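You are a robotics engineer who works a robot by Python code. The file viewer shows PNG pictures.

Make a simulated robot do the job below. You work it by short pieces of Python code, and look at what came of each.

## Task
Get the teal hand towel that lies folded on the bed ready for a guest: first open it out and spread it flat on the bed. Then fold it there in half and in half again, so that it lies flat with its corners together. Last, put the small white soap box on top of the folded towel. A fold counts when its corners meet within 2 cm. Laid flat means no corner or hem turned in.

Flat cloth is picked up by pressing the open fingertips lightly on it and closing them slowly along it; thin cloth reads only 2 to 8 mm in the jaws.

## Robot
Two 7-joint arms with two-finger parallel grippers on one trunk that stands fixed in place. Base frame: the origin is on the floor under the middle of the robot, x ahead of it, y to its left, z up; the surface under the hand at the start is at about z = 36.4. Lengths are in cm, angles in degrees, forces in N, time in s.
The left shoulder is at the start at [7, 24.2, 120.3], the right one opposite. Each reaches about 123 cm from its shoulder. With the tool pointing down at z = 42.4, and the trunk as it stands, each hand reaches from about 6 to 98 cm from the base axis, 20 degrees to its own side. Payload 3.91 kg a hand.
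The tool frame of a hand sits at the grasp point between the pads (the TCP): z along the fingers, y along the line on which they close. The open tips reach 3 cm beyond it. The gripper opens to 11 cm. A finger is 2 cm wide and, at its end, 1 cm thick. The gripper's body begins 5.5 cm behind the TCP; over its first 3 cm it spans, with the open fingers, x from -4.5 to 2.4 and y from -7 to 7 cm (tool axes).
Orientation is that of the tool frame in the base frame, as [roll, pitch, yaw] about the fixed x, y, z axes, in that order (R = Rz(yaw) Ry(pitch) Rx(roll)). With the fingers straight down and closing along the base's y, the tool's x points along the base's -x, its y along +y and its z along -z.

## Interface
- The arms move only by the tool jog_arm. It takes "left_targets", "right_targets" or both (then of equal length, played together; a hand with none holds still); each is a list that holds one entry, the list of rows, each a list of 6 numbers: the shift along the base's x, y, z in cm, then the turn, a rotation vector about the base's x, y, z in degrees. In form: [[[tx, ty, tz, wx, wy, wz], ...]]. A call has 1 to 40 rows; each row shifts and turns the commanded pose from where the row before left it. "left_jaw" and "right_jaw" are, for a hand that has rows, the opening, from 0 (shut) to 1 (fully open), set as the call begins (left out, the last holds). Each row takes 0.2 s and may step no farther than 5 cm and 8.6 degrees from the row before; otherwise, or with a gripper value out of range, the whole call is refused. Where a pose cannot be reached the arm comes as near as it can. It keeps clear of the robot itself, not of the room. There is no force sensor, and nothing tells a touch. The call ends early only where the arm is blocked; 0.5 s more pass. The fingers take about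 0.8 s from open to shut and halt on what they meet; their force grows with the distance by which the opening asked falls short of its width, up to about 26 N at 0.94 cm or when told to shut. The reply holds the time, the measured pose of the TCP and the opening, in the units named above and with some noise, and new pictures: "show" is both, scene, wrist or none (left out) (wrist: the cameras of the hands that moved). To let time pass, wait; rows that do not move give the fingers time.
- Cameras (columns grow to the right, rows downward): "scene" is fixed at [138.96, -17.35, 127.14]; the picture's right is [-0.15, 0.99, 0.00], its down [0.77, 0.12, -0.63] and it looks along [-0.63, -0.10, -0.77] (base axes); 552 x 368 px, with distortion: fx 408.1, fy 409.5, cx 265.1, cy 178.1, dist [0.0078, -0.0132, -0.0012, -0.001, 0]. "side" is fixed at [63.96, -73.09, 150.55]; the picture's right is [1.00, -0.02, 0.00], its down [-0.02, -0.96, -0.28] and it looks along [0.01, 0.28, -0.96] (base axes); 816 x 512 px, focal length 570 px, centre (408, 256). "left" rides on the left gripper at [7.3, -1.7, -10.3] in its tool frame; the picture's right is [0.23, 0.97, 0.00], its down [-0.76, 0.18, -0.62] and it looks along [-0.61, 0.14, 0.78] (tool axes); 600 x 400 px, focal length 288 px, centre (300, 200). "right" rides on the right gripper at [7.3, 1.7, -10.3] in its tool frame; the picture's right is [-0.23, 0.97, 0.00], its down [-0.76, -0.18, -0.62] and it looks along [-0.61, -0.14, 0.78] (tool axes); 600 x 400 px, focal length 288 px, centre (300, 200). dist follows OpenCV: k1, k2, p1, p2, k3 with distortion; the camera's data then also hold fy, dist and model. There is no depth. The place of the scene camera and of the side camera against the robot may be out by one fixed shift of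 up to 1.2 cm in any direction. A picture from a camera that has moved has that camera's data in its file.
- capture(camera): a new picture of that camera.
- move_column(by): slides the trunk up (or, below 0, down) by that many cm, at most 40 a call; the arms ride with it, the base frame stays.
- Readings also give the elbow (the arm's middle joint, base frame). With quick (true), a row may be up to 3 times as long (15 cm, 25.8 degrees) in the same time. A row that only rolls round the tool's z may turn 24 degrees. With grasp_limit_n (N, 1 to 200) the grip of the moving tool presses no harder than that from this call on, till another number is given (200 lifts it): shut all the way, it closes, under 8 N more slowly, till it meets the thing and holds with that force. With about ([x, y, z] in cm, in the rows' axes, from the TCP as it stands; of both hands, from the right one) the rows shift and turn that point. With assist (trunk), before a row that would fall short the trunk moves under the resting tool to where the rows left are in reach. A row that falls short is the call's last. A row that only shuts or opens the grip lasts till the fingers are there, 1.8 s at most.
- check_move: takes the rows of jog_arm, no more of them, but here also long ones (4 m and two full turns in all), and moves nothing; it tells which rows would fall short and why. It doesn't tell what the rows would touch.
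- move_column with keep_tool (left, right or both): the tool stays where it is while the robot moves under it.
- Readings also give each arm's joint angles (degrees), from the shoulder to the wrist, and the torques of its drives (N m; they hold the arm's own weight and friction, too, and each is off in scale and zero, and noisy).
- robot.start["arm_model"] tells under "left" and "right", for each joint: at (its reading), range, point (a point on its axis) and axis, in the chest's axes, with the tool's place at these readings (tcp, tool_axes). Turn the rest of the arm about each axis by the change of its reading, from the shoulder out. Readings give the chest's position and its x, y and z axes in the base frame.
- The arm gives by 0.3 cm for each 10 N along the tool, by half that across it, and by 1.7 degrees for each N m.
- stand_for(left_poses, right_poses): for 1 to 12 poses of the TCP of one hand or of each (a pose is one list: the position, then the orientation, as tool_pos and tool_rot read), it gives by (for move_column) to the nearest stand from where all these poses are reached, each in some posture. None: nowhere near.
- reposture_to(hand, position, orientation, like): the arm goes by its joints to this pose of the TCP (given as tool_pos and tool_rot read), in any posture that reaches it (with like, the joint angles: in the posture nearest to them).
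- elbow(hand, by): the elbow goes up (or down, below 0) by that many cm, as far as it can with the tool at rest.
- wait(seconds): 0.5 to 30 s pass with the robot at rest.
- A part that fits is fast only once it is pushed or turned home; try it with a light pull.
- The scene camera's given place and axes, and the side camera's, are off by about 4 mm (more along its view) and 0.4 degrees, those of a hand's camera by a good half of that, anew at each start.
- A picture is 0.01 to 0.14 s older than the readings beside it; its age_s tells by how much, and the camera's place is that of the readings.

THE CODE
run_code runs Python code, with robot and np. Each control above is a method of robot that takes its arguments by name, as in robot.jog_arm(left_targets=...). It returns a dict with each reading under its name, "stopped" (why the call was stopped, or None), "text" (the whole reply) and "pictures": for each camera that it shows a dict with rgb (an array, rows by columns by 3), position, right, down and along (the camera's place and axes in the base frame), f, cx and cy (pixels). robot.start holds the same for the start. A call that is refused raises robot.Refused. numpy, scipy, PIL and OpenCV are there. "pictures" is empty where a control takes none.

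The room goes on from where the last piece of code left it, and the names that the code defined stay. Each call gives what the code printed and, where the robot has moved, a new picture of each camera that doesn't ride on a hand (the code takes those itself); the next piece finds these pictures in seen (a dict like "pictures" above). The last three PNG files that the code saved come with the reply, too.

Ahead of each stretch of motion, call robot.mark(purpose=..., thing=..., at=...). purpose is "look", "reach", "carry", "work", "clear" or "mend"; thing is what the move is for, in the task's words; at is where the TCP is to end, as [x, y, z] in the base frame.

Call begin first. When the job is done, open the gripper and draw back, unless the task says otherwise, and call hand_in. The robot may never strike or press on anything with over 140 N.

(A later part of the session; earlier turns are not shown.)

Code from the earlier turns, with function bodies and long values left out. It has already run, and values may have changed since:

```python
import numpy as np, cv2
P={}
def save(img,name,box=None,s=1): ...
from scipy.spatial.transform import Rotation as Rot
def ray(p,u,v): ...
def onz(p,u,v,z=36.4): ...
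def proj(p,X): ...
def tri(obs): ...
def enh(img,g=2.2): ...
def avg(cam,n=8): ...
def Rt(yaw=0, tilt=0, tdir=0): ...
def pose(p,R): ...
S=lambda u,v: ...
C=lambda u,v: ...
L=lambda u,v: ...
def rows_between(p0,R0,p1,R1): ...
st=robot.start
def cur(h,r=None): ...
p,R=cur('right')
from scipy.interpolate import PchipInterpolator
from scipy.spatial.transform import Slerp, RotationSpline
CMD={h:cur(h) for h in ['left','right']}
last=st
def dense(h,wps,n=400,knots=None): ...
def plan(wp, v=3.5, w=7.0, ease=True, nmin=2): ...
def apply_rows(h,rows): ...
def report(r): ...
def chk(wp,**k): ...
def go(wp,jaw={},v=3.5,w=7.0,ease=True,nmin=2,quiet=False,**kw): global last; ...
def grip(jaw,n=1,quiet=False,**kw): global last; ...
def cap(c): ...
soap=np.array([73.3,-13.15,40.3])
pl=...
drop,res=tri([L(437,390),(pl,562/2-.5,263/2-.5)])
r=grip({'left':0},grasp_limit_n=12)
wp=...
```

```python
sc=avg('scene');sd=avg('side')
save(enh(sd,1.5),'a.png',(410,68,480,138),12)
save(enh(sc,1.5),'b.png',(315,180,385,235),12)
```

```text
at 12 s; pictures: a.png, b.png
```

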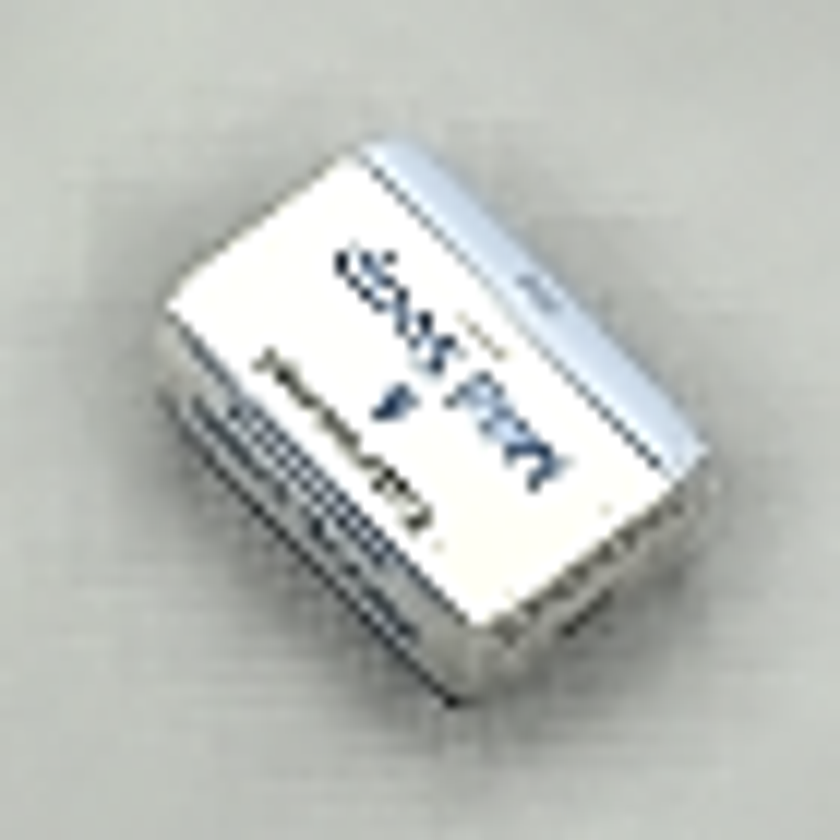

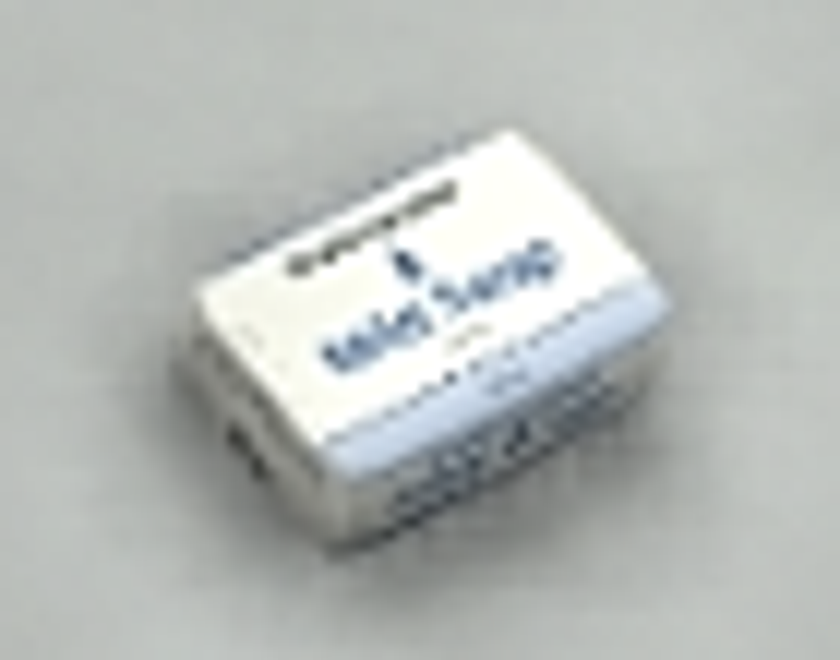

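```python
S=lambda u,v:(P['side'],410+u/12-.5,68+v/12-.5)
cs=np.array([onz(*S(*uv),40.1) for uv in [(168,305),(392,135),(712,452),(478,622)]]);print(cs)
c=cs.mean(0)+[0.05,0.05,0];d=(cs[0]-cs[3]+cs[1]-cs[2]);ang=np.degrees(np.arctan2(d[1],d[0]));print(c,ang)
yaw=ang-180
wp={'left':[([75.5,24,46],Rt(-10)),([c[0],c[1],45.3],Rt(yaw))]}
if chk(wp):
    robot.mark(purpose='mend',thing='small white soap box',at=[c[0],c[1],39.7])
    go(wp,jaw={'left':0.85})
    pl=cap('left'); save(enh(pl['rgb'],1.3),'a.png',None,2)
```

```text
[[68.72 -3.28 40.1 ]
 [72.96  0.22 40.1 ]
 [78.56 -6.52 40.1 ]
 [74.15 -9.92 40.1 ]]
[73.65 -4.83 40.1 ] 129.5224434638179
13 rows: every row is in reach
t 14.6 stopped None chest [0.63, -0.62, 120.21]
left [73.67 -4.8  45.38] err [0.02 0.03 0.08] rot err 0.3 open 9.36 elbow [30.87, 21.23, 71.93] 
   q [23.1, -0.9, -34.9, 66.4, 12.6, -85.8, -18.5] tq [37.94, -12.43, 2.97, 17.46, 0.05, 0.09, 0.04]
right [ 38.01 -51.7   65.78] err [ 0.02 -0.03  0.01] rot err 0.0 open 11.0 elbow [-7.72, -70.74, 96.6] 
   q [-38.4, 58.7, 8.6, 126.2, 49.8, -79.8, 26.7] tq [-0.47, 29.05, 15.52, 8.98, 0.48, 0.06, 0.0]
at 15 s; pictures: scene, side, a.png
```

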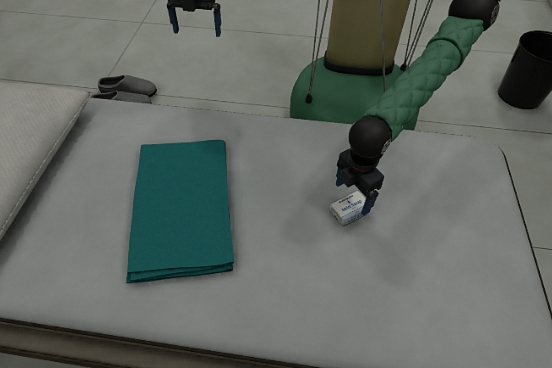

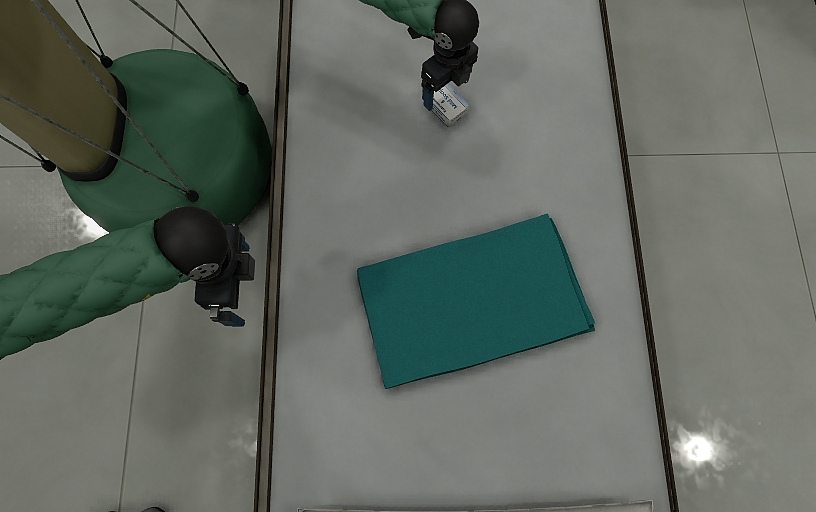

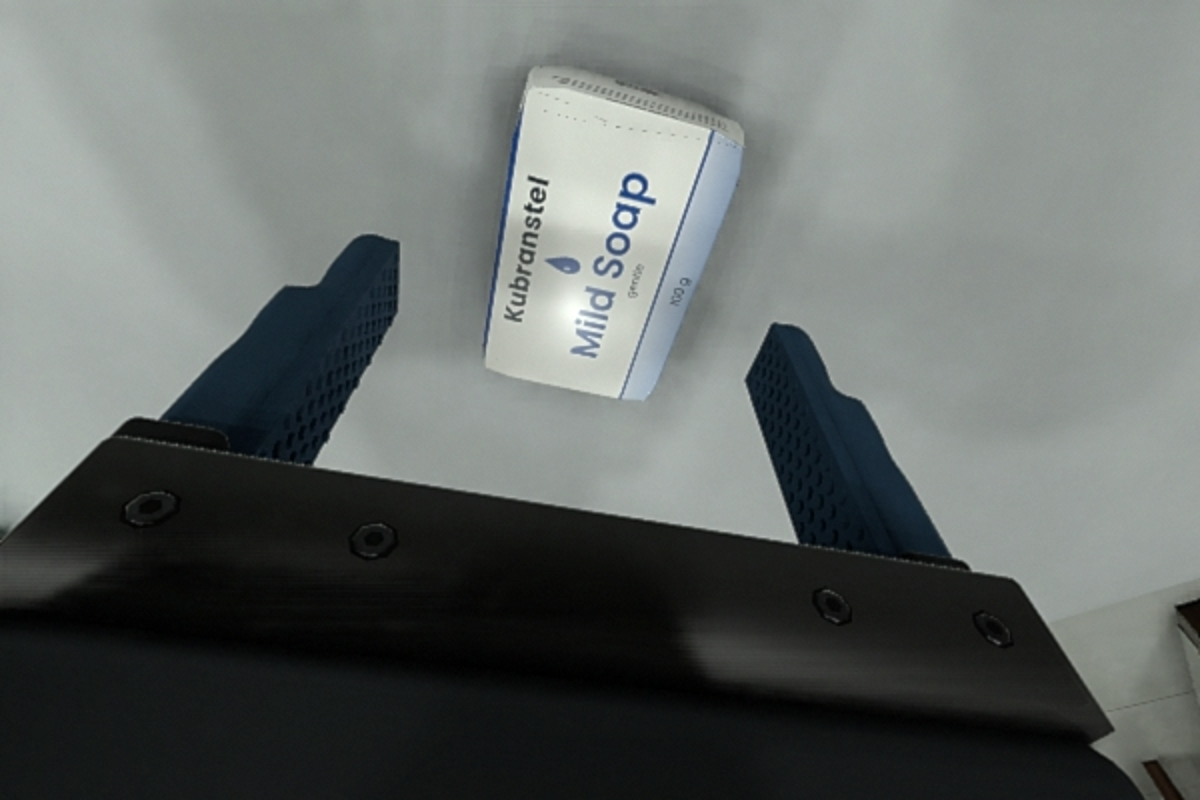

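```python
soap=np.array([c[0],c[1],39.55])
go({'left':[(soap,)]},v=2.0)
r=grip({'left':0},grasp_limit_n=200)
pl2=cap('left'); save(enh(pl2['rgb'],1.3),'a.png',None,2)
```

```text
t 16.6 stopped None chest [0.63, -0.63, 120.21]
left [73.71 -4.72 39.54] err [ 0.06  0.11 -0.01] rot err 0.5 open 9.36 elbow [31.46, 19.92, 72.11] 
   q [23.9, -2.4, -35.1, 57.5, 12.3, -78.5, -19.4] tq [38.48, -12.7, 2.53, 17.52, -0.03, -0.13, -0.05]
right [ 38.01 -51.71  65.76] err [ 0.02 -0.04 -0.01] rot err 0.0 open 11.0 elbow [-7.72, -70.74, 96.6] 
   q [-38.4, 58.7, 8.6, 126.2, 49.8, -79.8, 26.7] tq [0.6, 29.38, 15.35, 9.35, 0.33, -0.04, -0.08]
t 17.7 stopped None chest [0.64, -0.63, 120.21]
left [73.73 -4.68 39.5 ] err [ 0.08  0.15 -0.05] rot err 0.3 open 6.06 elbow [31.46, 19.92, 72.11] 
   q [24.0, -2.4, -35.1, 57.3, 12.3, -78.7, -19.4] tq [40.22, -13.3, 1.93, 16.91, -0.13, -0.13, -0.01]
right [ 38.01 -51.71  65.77] err [ 0.02 -0.04  0.  ] rot err 0.0 open 11.0 elbow [-7.72, -70.74, 96.6] 
   q [-38.4, 58.7, 8.6, 126.2, 49.8, -79.8, 26.7] tq [-1.43, 29.66, 15.27, 8.36, 0.36, -0.01, -0.28]
at 18 s; pictures: scene, side, a.png
```

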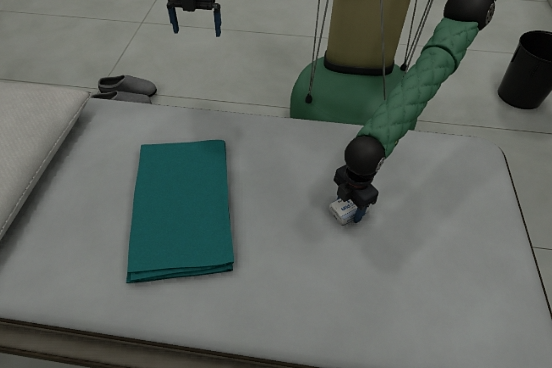

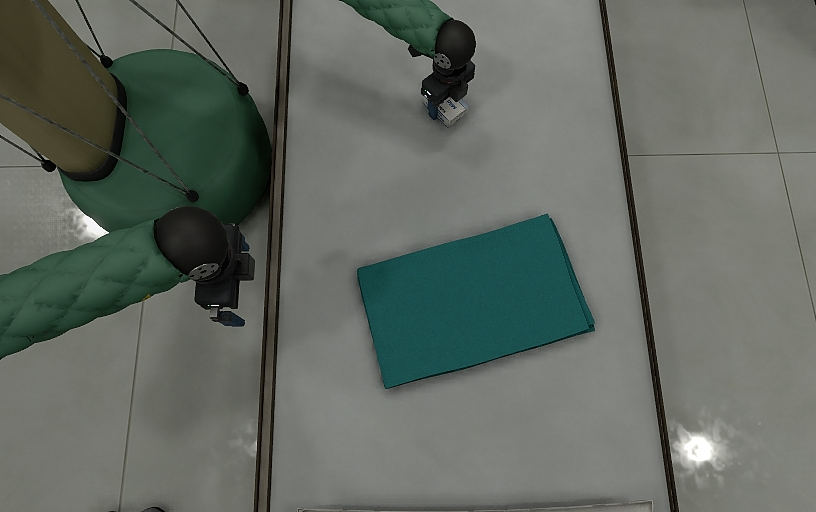

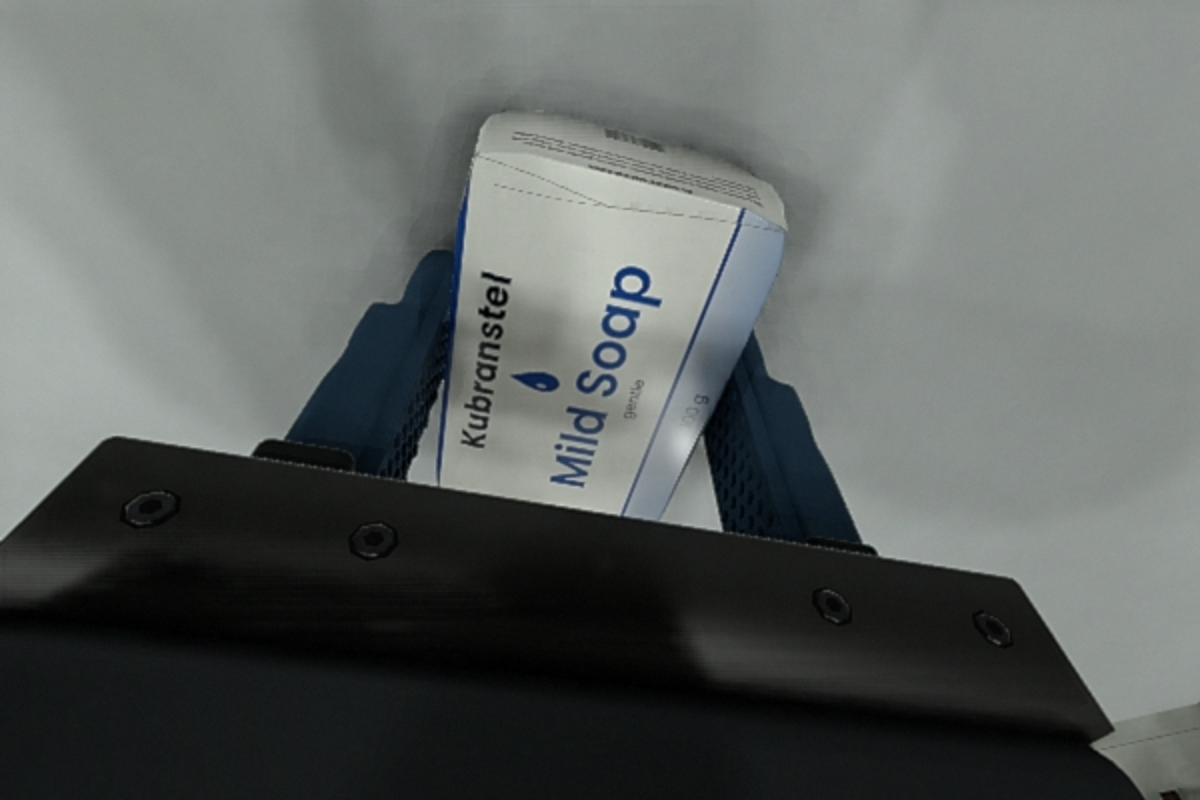

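```python
park=np.array([76,31,39.6])
wp={'left':[(soap+[0,1,2.5],),([75,13,43],Rt(-25)),(park+[0,-1,2.2],Rt(0)),(park,)]}
if chk(wp):
    robot.mark(purpose='carry',thing='small white soap box',at=list(park))
    go(wp,v=3.0,w=6)
    save(enh(cap('left')['rgb'],1.3),'a.png',None,2)
```

```text
14 rows: every row is in reach
t 21.3 stopped None chest [0.63, -0.18, 120.21]
left [76.14 31.13 39.7 ] err [0.14 0.13 0.1 ] rot err 0.1 open 6.06 elbow [27.07, 34.32, 71.09] 
   q [18.5, 11.6, -11.3, 63.5, 14.7, -80.0, 4.8] tq [36.83, 7.45, 3.97, 16.97, -0.18, 0.1, 0.02]
right [ 38.03 -51.7   65.76] err [ 0.04 -0.03 -0.01] rot err 0.0 open 11.0 elbow [-7.72, -70.74, 96.6] 
   q [-38.5, 58.7, 8.6, 126.0, 50.0, -79.7, 26.5] tq [-0.3, 29.86, 16.18, 9.27, 0.32, 0.04, -0.11]
at 21 s; pictures: scene, side, a.png
```

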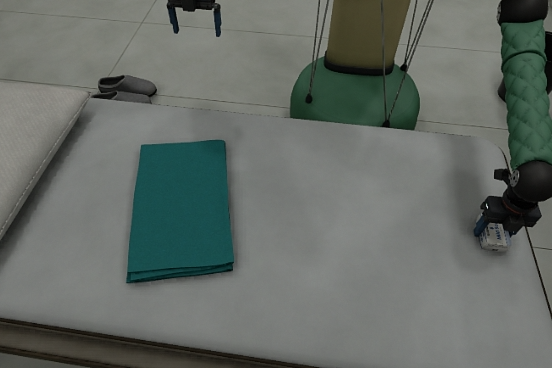

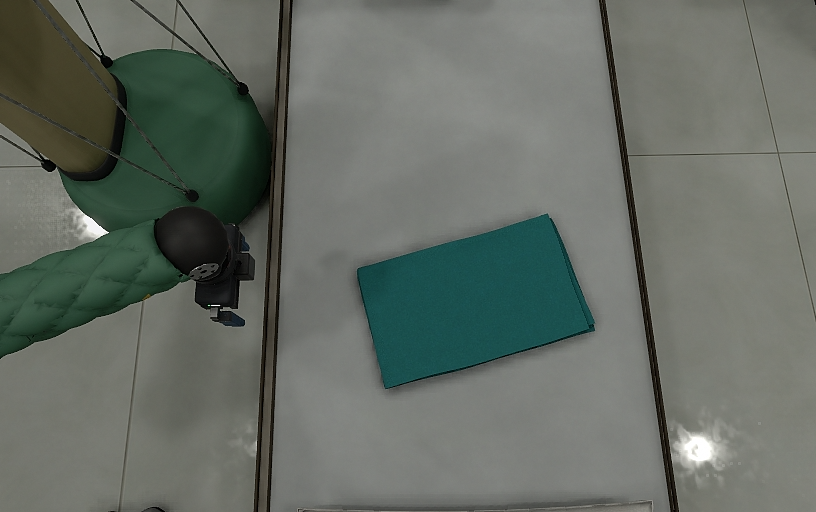

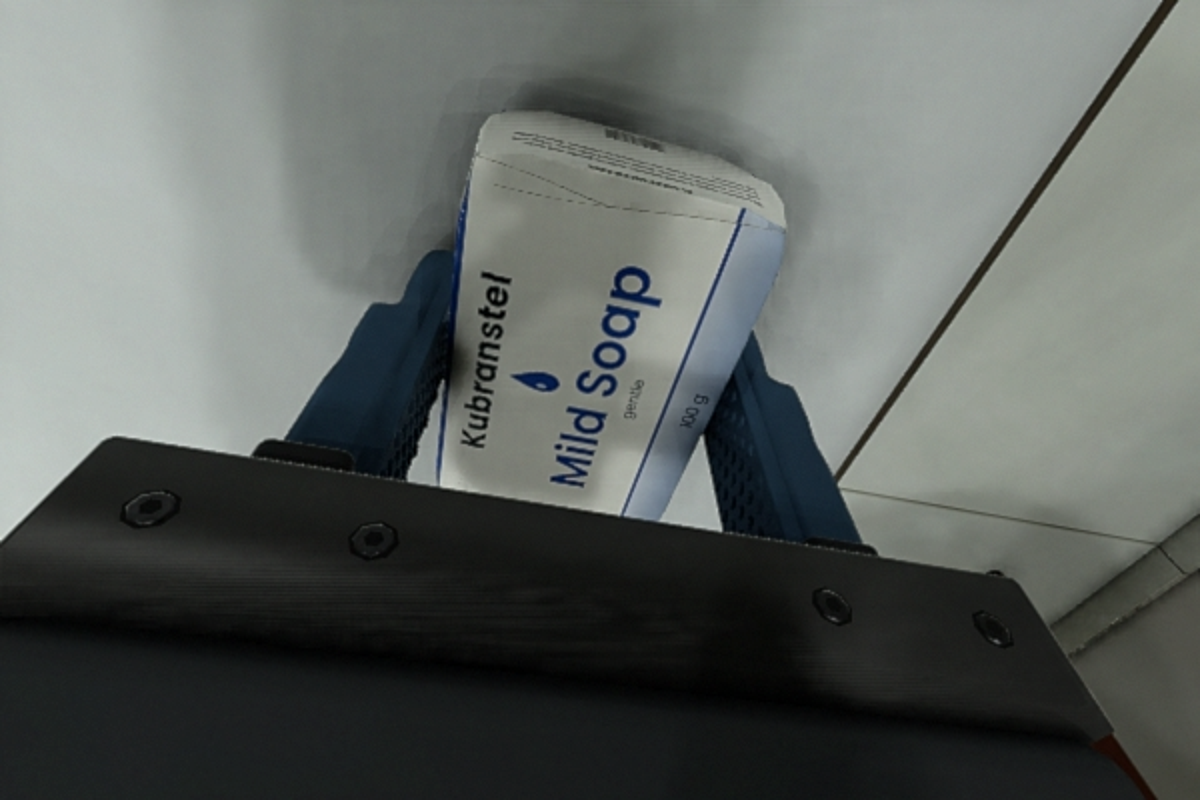

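```python
robot.mark(purpose='clear',thing='small white soap box',at=[58,24,88])
grip({'left':0.8},quiet=True)
A=np.array([100.2,-55.9]);dg=np.array([np.cos(np.radians(150.4)),np.sin(np.radians(150.4))])
pc=A+4.2*dg
wp={'left':[([76,31,48],),([58,24,88],Rt(0))],'right':[([44,-52,68],Rt(6)),([pc[0],pc[1],77],Rt(60.4))]}
if chk(wp,v=4.2):
    robot.mark(purpose='reach',thing='teal hand towel',at=[pc[0],pc[1],49])
    go(wp,jaw={'right':0.5},v=4.2)
    pr0=cap('right'); pr0['rgb']=avg('right',4)
    last=robot.move_column(by=-28)
    for h in CMD: CMD[h]=(CMD[h][0]+[0,0,-28],CMD[h][1])
    report(last)
    pr1=cap('right'); pr1['rgb']=avg('right',6)
    save(enh(pr0['rgb'],1.8),'a.png',None,2)
    save(enh(pr1['rgb'],1.8),'b.png',None,2)
```

```text
17 rows: every row is in reach
t 26.8 stopped None chest [1.12, -0.15, 120.39]
left [58.1  24.1  88.11] err [0.1  0.1  0.11] rot err 0.1 open 8.75 elbow [29.96, 61.82, 88.81] 
   q [31.9, 46.4, -37.0, 128.9, 62.0, -114.0, 58.3] tq [32.02, 18.58, 12.66, 9.14, 0.08, 0.02, -0.1]
right [ 96.28 -53.83  77.21] err [-0.27 -0.    0.21] rot err 0.1 open 5.46 elbow [45.38, -53.8, 96.41] 
   q [53.8, 35.5, -37.2, 54.3, 49.6, -93.7, -56.9] tq [51.98, 19.04, 14.11, 9.7, 0.21, 0.05, -0.22]
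t 30.9 stopped None chest [0.76, 0.01, 92.35]
left [58.03 24.03 60.25] err [0.03 0.03 0.25] rot err 0.1 open 8.75 elbow [30.23, 61.8, 60.94] 
   q [32.1, 46.3, -37.0, 128.7, 62.1, -114.0, 58.3] tq [32.36, 18.07, 13.25, 8.34, 0.02, 0.08, -0.05]
right [ 96.23 -53.8   49.5 ] err [-0.32  0.03  0.5 ] rot err 0.1 open 5.46 elbow [45.41, -53.65, 68.27] 
   q [54.1, 35.3, -37.1, 53.7, 49.5, -93.6, -57.2] tq [51.82, 16.5, 14.45, 9.2, 0.22, 0.12, -0.27]
at 31 s; pictures: scene, side, a.png, b.png
```

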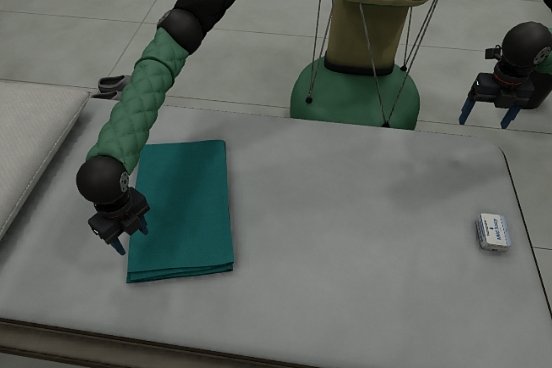

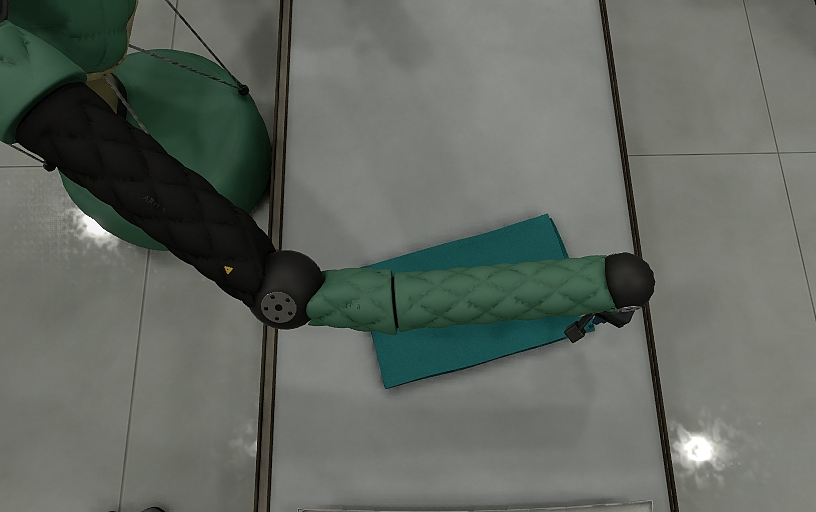

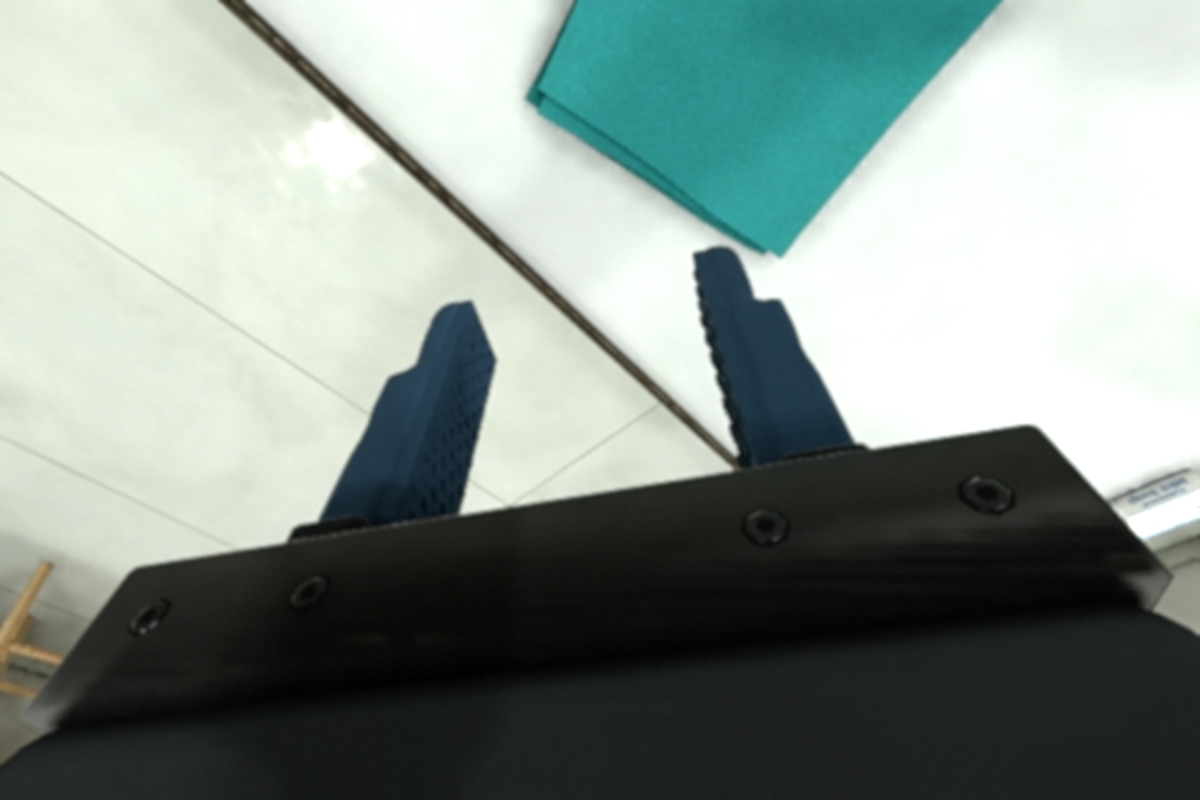

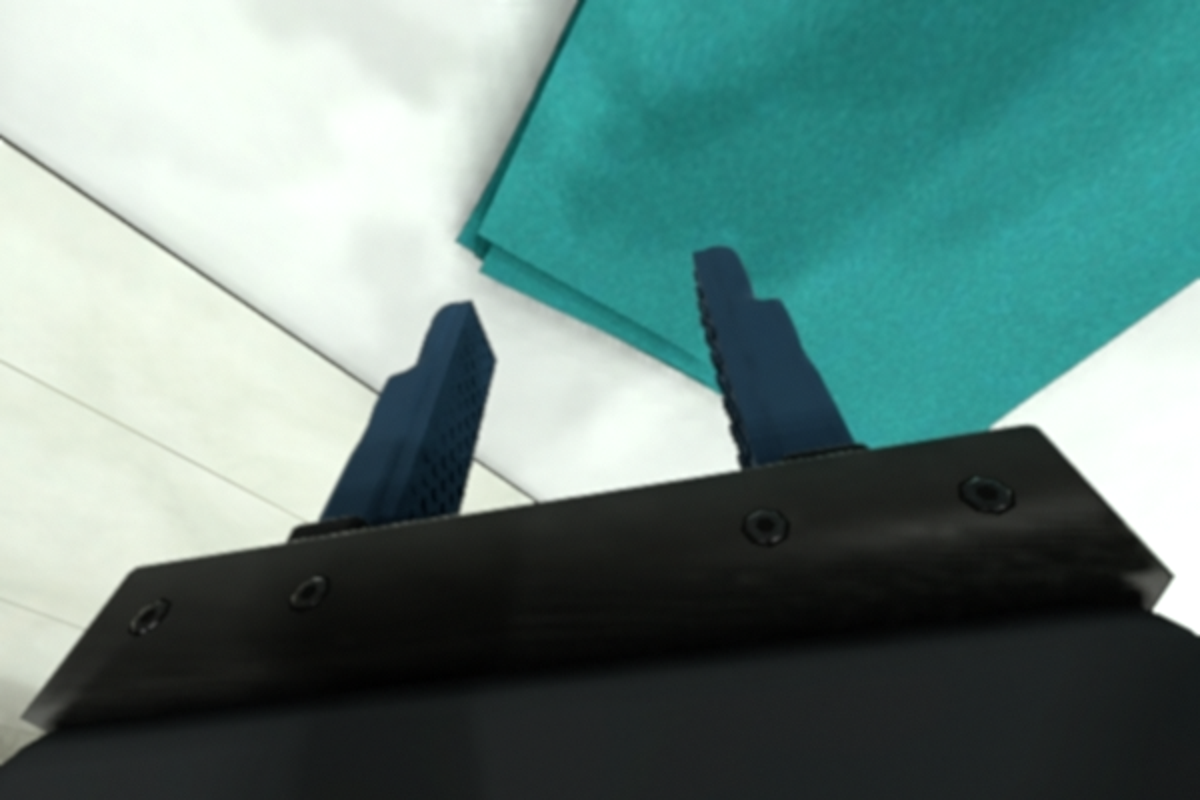

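```python
S0=lambda u,v:(P['side'],330+u/4-.5,190+v/4-.5)
S1=lambda u,v:(P['side'],520+u/8-.5,200+v/8-.5)
C1=lambda u,v:(P['scene'],118+u/11-.5,245+v/11-.5)
W=lambda p,u,v,s=2:(p,u/s-.5,v/s-.5)
for n,s,c_,a,b in [('A',(553,1024),(107,298),(538,89),(478,233)),('B',(600,988),(142,382),(538,110),(480,270)),('D',(600,1045),(90,416),(527,98),(457,239))]:
    print(n,tri([S1(*s),C1(*c_),W(pr0,*a),W(pr1,*b)]))
    print('  side+scene',tri([S1(*s),C1(*c_)]),'\n  scene+hand',tri([C1(*c_),W(pr1,*b)]),'\n  side+hand',tri([S1(*s),W(pr1,*b)]))
save(enh(pr1['rgb'],2.2),'a.png',(200,60,380,200),7)
T=np.array([robot.capture(camera='right').get('right_joint torques',[0]*7) for i in range(12)]);print(T.mean(0),T.std(0))
print(robot.capture(camera='right').keys())
```

```text
A (array([100.4 , -56.07,  38.57]), [0.63, 0.08, 0.36, 0.21])
  side+scene (array([100.21, -55.88,  38.51]), [0.35, 0.35]) 
  scene+hand (array([100.46, -56.2 ,  38.56]), [0.06, 0.06]) 
  side+hand (array([ 98.3 , -56.71,  43.64]), [0.3, 0.3])
B (array([101.8 , -54.99,  37.84]), [0.49, 0.07, 0.26, 0.19])
  side+scene (array([101.67, -54.83,  37.76]), [0.28, 0.28]) 
  scene+hand (array([101.92, -55.04,  37.9 ]), [0.06, 0.06]) 
  side+hand (array([100.65, -55.33,  40.46]), [0.27, 0.27])
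D (array([102.11, -56.23,  36.54]), [0.53, 0.21, 0.12, 0.2])
  side+scene (array([102.  , -56.12,  36.46]), [0.37, 0.37]) 
  scene+hand (array([102.25, -56.39,  36.54]), [0.0, 0.0]) 
  side+hand (array([100.33, -56.7 ,  40.65]), [0.23, 0.23])
[0. 0. 0. 0. 0. 0. 0.] [0. 0. 0. 0. 0. 0. 0.]
dict_keys(['stopped', 'text', 'taken', 'pictures'])
at 31 s; pictures: a.png
```

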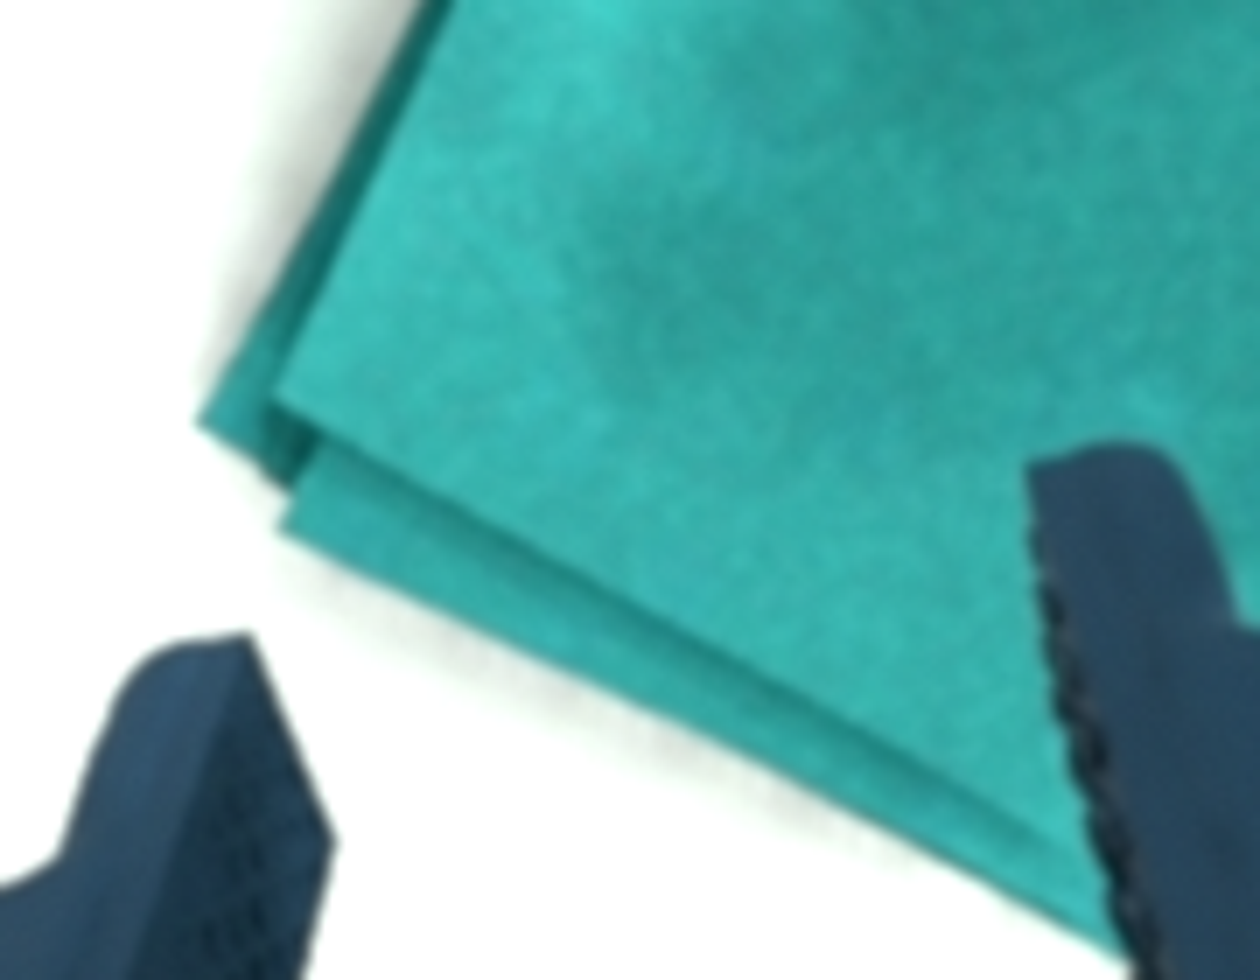

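```python
for h in CMD: CMD[h]=(cur(h,last)[0],CMD[h][1])
A=np.array([100.4,-56.1]);pc=A+4.6*dg
robot.mark(purpose='reach',thing='teal hand towel',at=[pc[0],pc[1],41.3])
go({'right':[([pc[0],pc[1],43.5],),([pc[0],pc[1],41.35],)]},v=1.6)
pr2=cap('right'); pr2['rgb']=avg('right',4)
save(enh(pr2['rgb'],2),'a.png',(130,20,470,270),4)
save(enh(avg('scene',4),2),'b.png',(90,210,200,300),8)
```

```text
t 32.9 stopped None chest [0.77, 0.02, 92.35]
left [58.01 24.17 60.14] err [-0.02  0.14 -0.11] rot err 0.1 open 8.75 elbow [30.23, 61.8, 60.94] 
   q [32.1, 46.4, -37.0, 128.7, 62.1, -114.0, 58.2] tq [31.87, 17.97, 12.47, 8.17, -0.09, -0.04, -0.08]
right [ 96.42 -53.84  41.3 ] err [ 0.02 -0.01 -0.05] rot err 0.1 open 5.46 elbow [46.14, -51.31, 66.09] 
   q [52.5, 32.2, -37.7, 46.1, 47.9, -86.7, -60.2] tq [51.91, 16.41, 11.97, 8.64, 0.33, 0.01, -0.25]
at 33 s; pictures: scene, side, a.png, b.png
```

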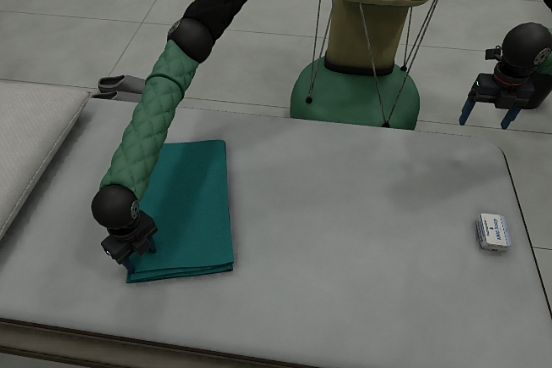

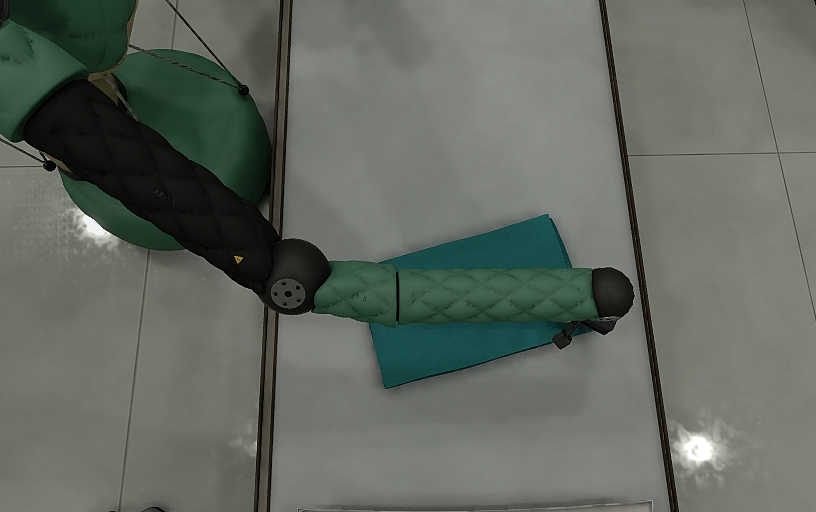

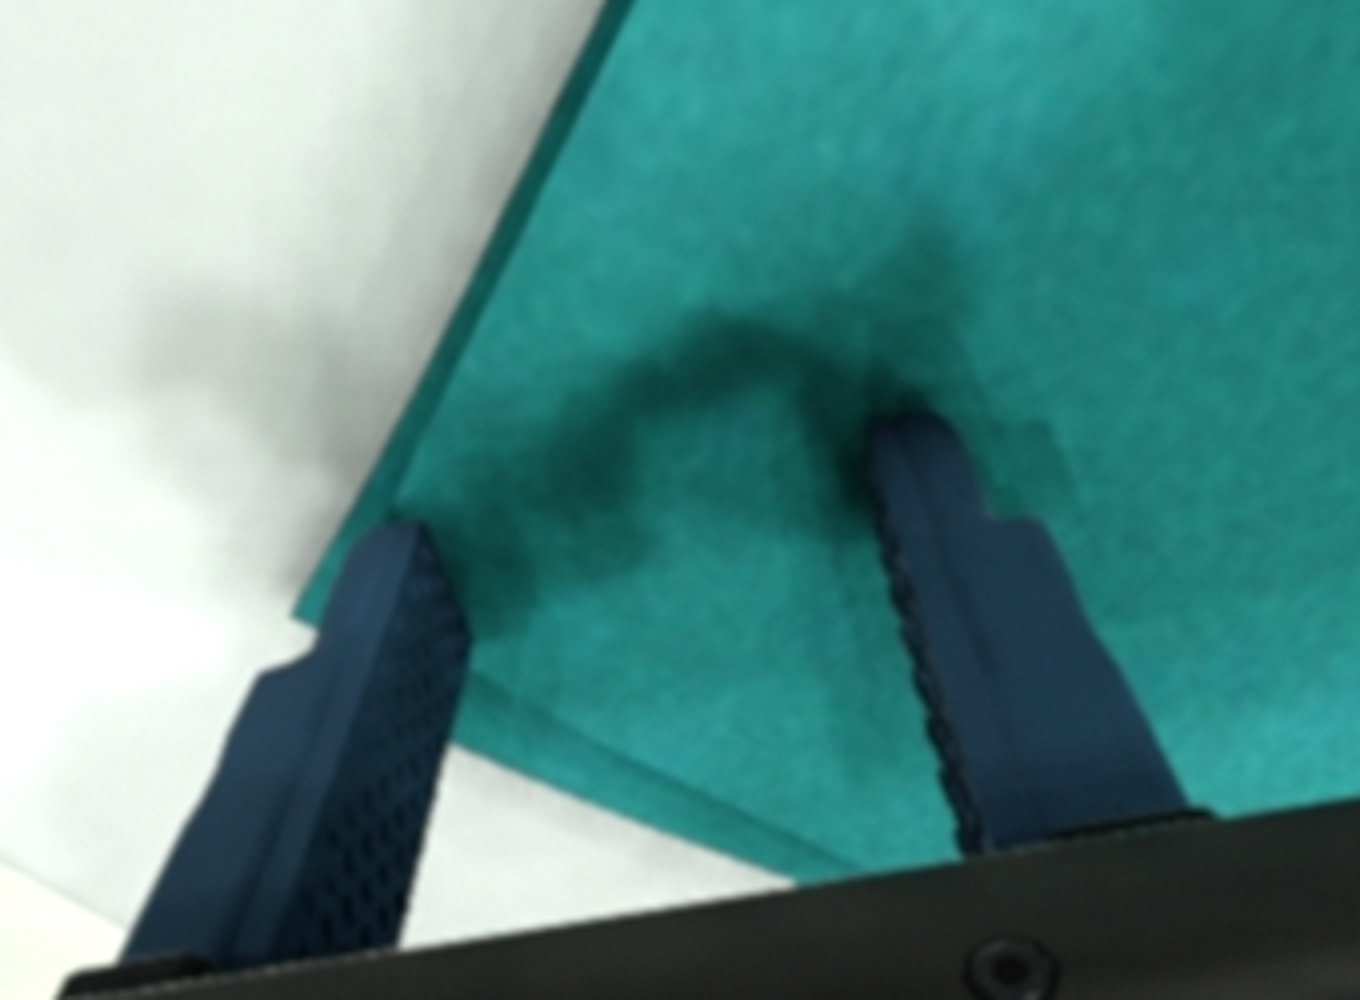

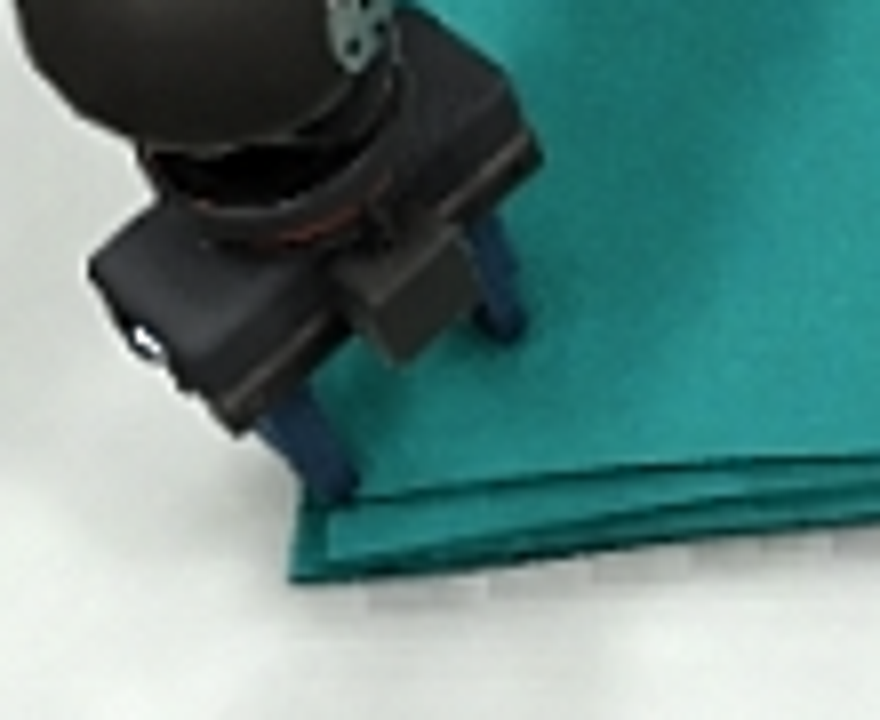

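```python
robot.mark(purpose='work',thing='teal hand towel',at=[pc[0],pc[1],41.3])
grip({'right':0.36},grasp_limit_n=7)
pr3=cap('right'); pr3['rgb']=avg('right',4)
save(enh(pr3['rgb'],2),'a.png',(130,20,470,270),4)
save(enh(avg('scene',4),2),'b.png',(90,210,200,300),8)
```

```text
t 34.4 stopped None chest [0.77, 0.02, 92.35]
left [58.01 24.17 60.13] err [-0.02  0.14 -0.12] rot err 0.1 open 8.75 elbow [30.23, 61.8, 60.94] 
   q [32.1, 46.4, -37.0, 128.7, 62.1, -114.0, 58.2] tq [32.96, 17.57, 13.38, 9.2, 0.01, -0.06, -0.17]
right [ 96.39 -53.81  41.13] err [-0.01  0.02 -0.22] rot err 0.2 open 3.76 elbow [45.76, -51.17, 66.06] 
   q [52.5, 32.2, -37.6, 46.0, 48.0, -86.7, -60.2] tq [52.51, 15.76, 12.79, 9.16, 0.43, -0.04, -0.22]
at 34 s; pictures: scene, side, a.png, b.png
```

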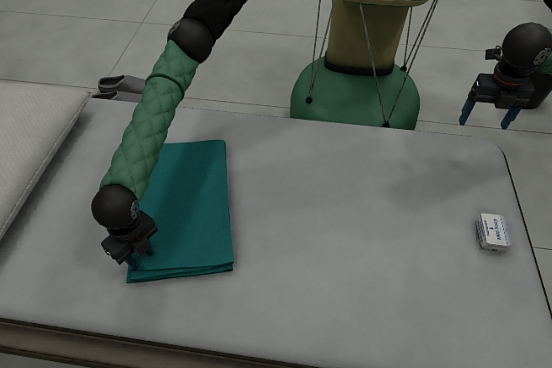

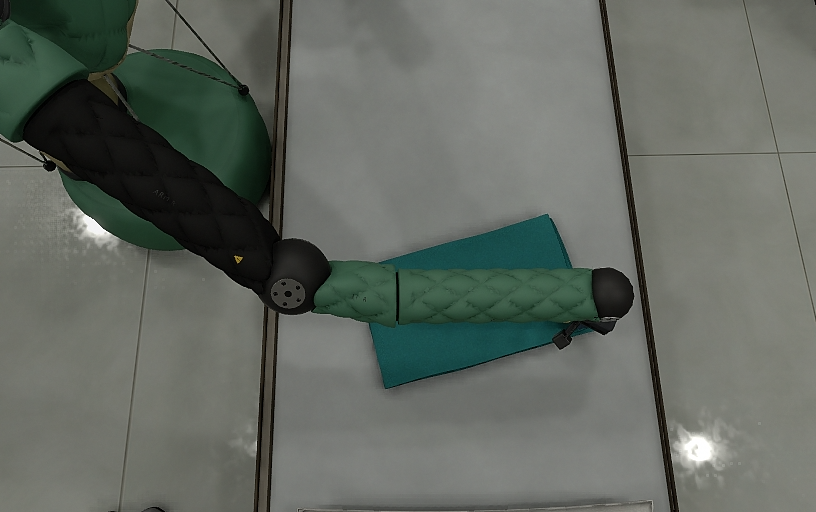

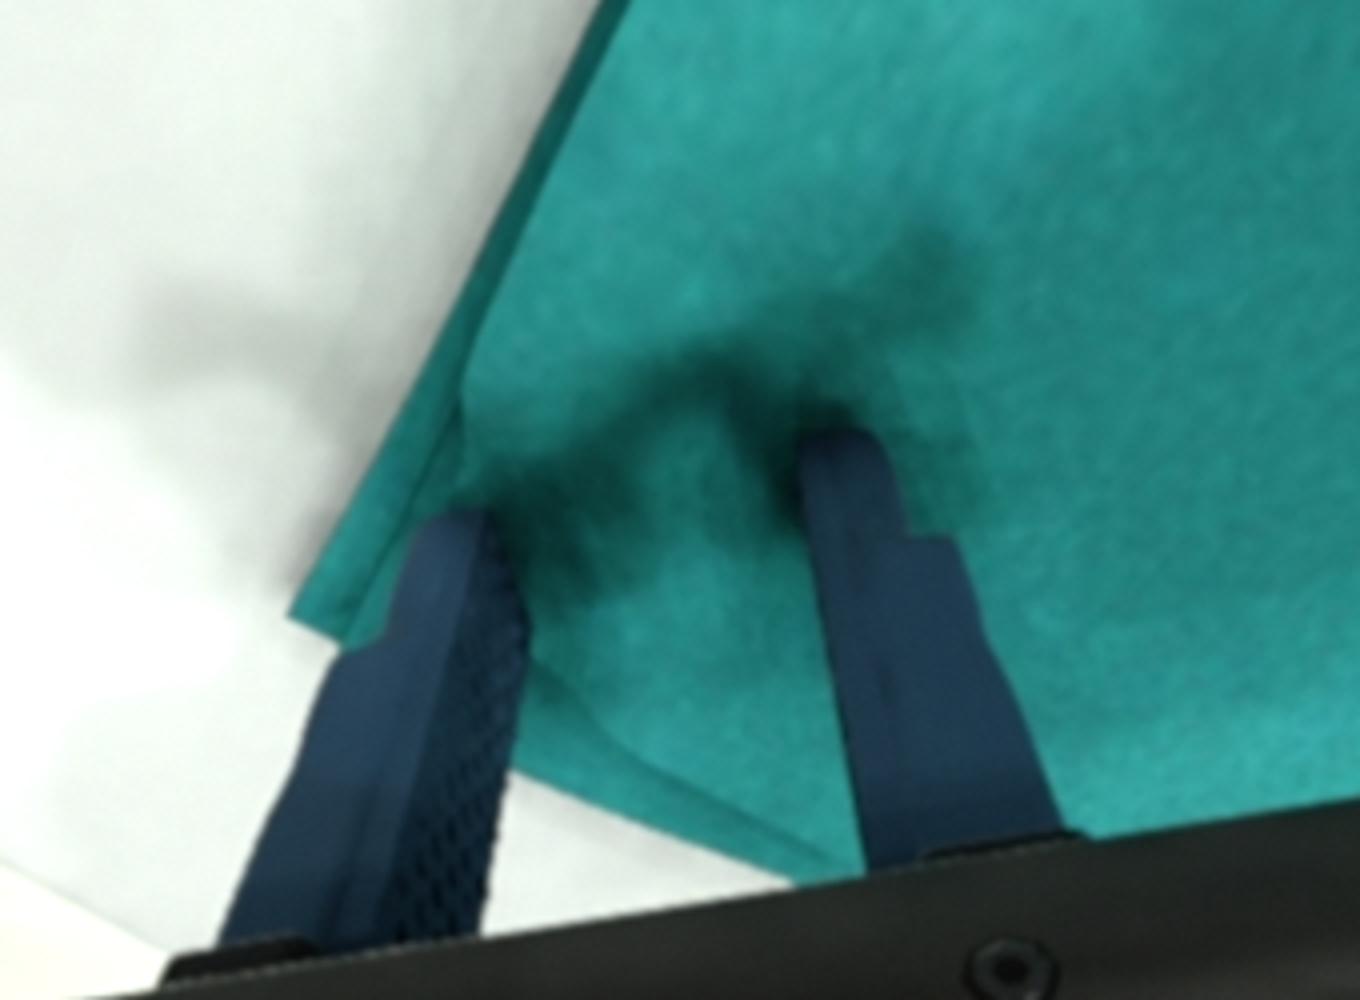

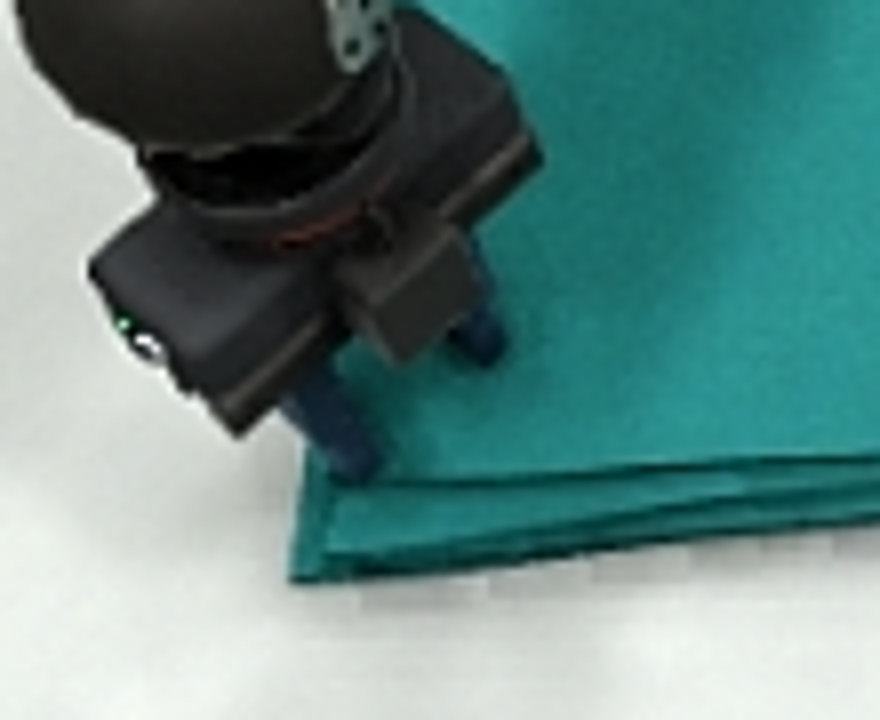

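```python
grip({'right':0.0})
pr3=cap('right'); pr3['rgb']=avg('right',4)
save(enh(pr3['rgb'],2),'a.png',(130,20,470,270),4)
save(enh(avg('scene',4),2),'b.png',(90,210,200,300),8)
```

```text
t 37.1 stopped None chest [0.76, 0.03, 92.35]
left [58.01 24.17 60.13] err [-0.02  0.14 -0.12] rot err 0.1 open 8.75 elbow [30.23, 61.8, 60.94] 
   q [32.1, 46.4, -37.0, 128.7, 62.1, -113.9, 58.2] tq [31.89, 17.8, 12.74, 9.17, 0.1, -0.02, -0.03]
right [ 96.42 -53.78  41.12] err [ 0.02  0.05 -0.23] rot err 0.2 open 0.63 elbow [45.95, -50.84, 66.15] 
   q [52.6, 32.1, -37.8, 45.9, 47.7, -86.8, -60.2] tq [51.48, 17.52, 11.51, 10.2, 0.33, 0.19, -0.2]
at 37 s; pictures: scene, side, a.png, b.png
```

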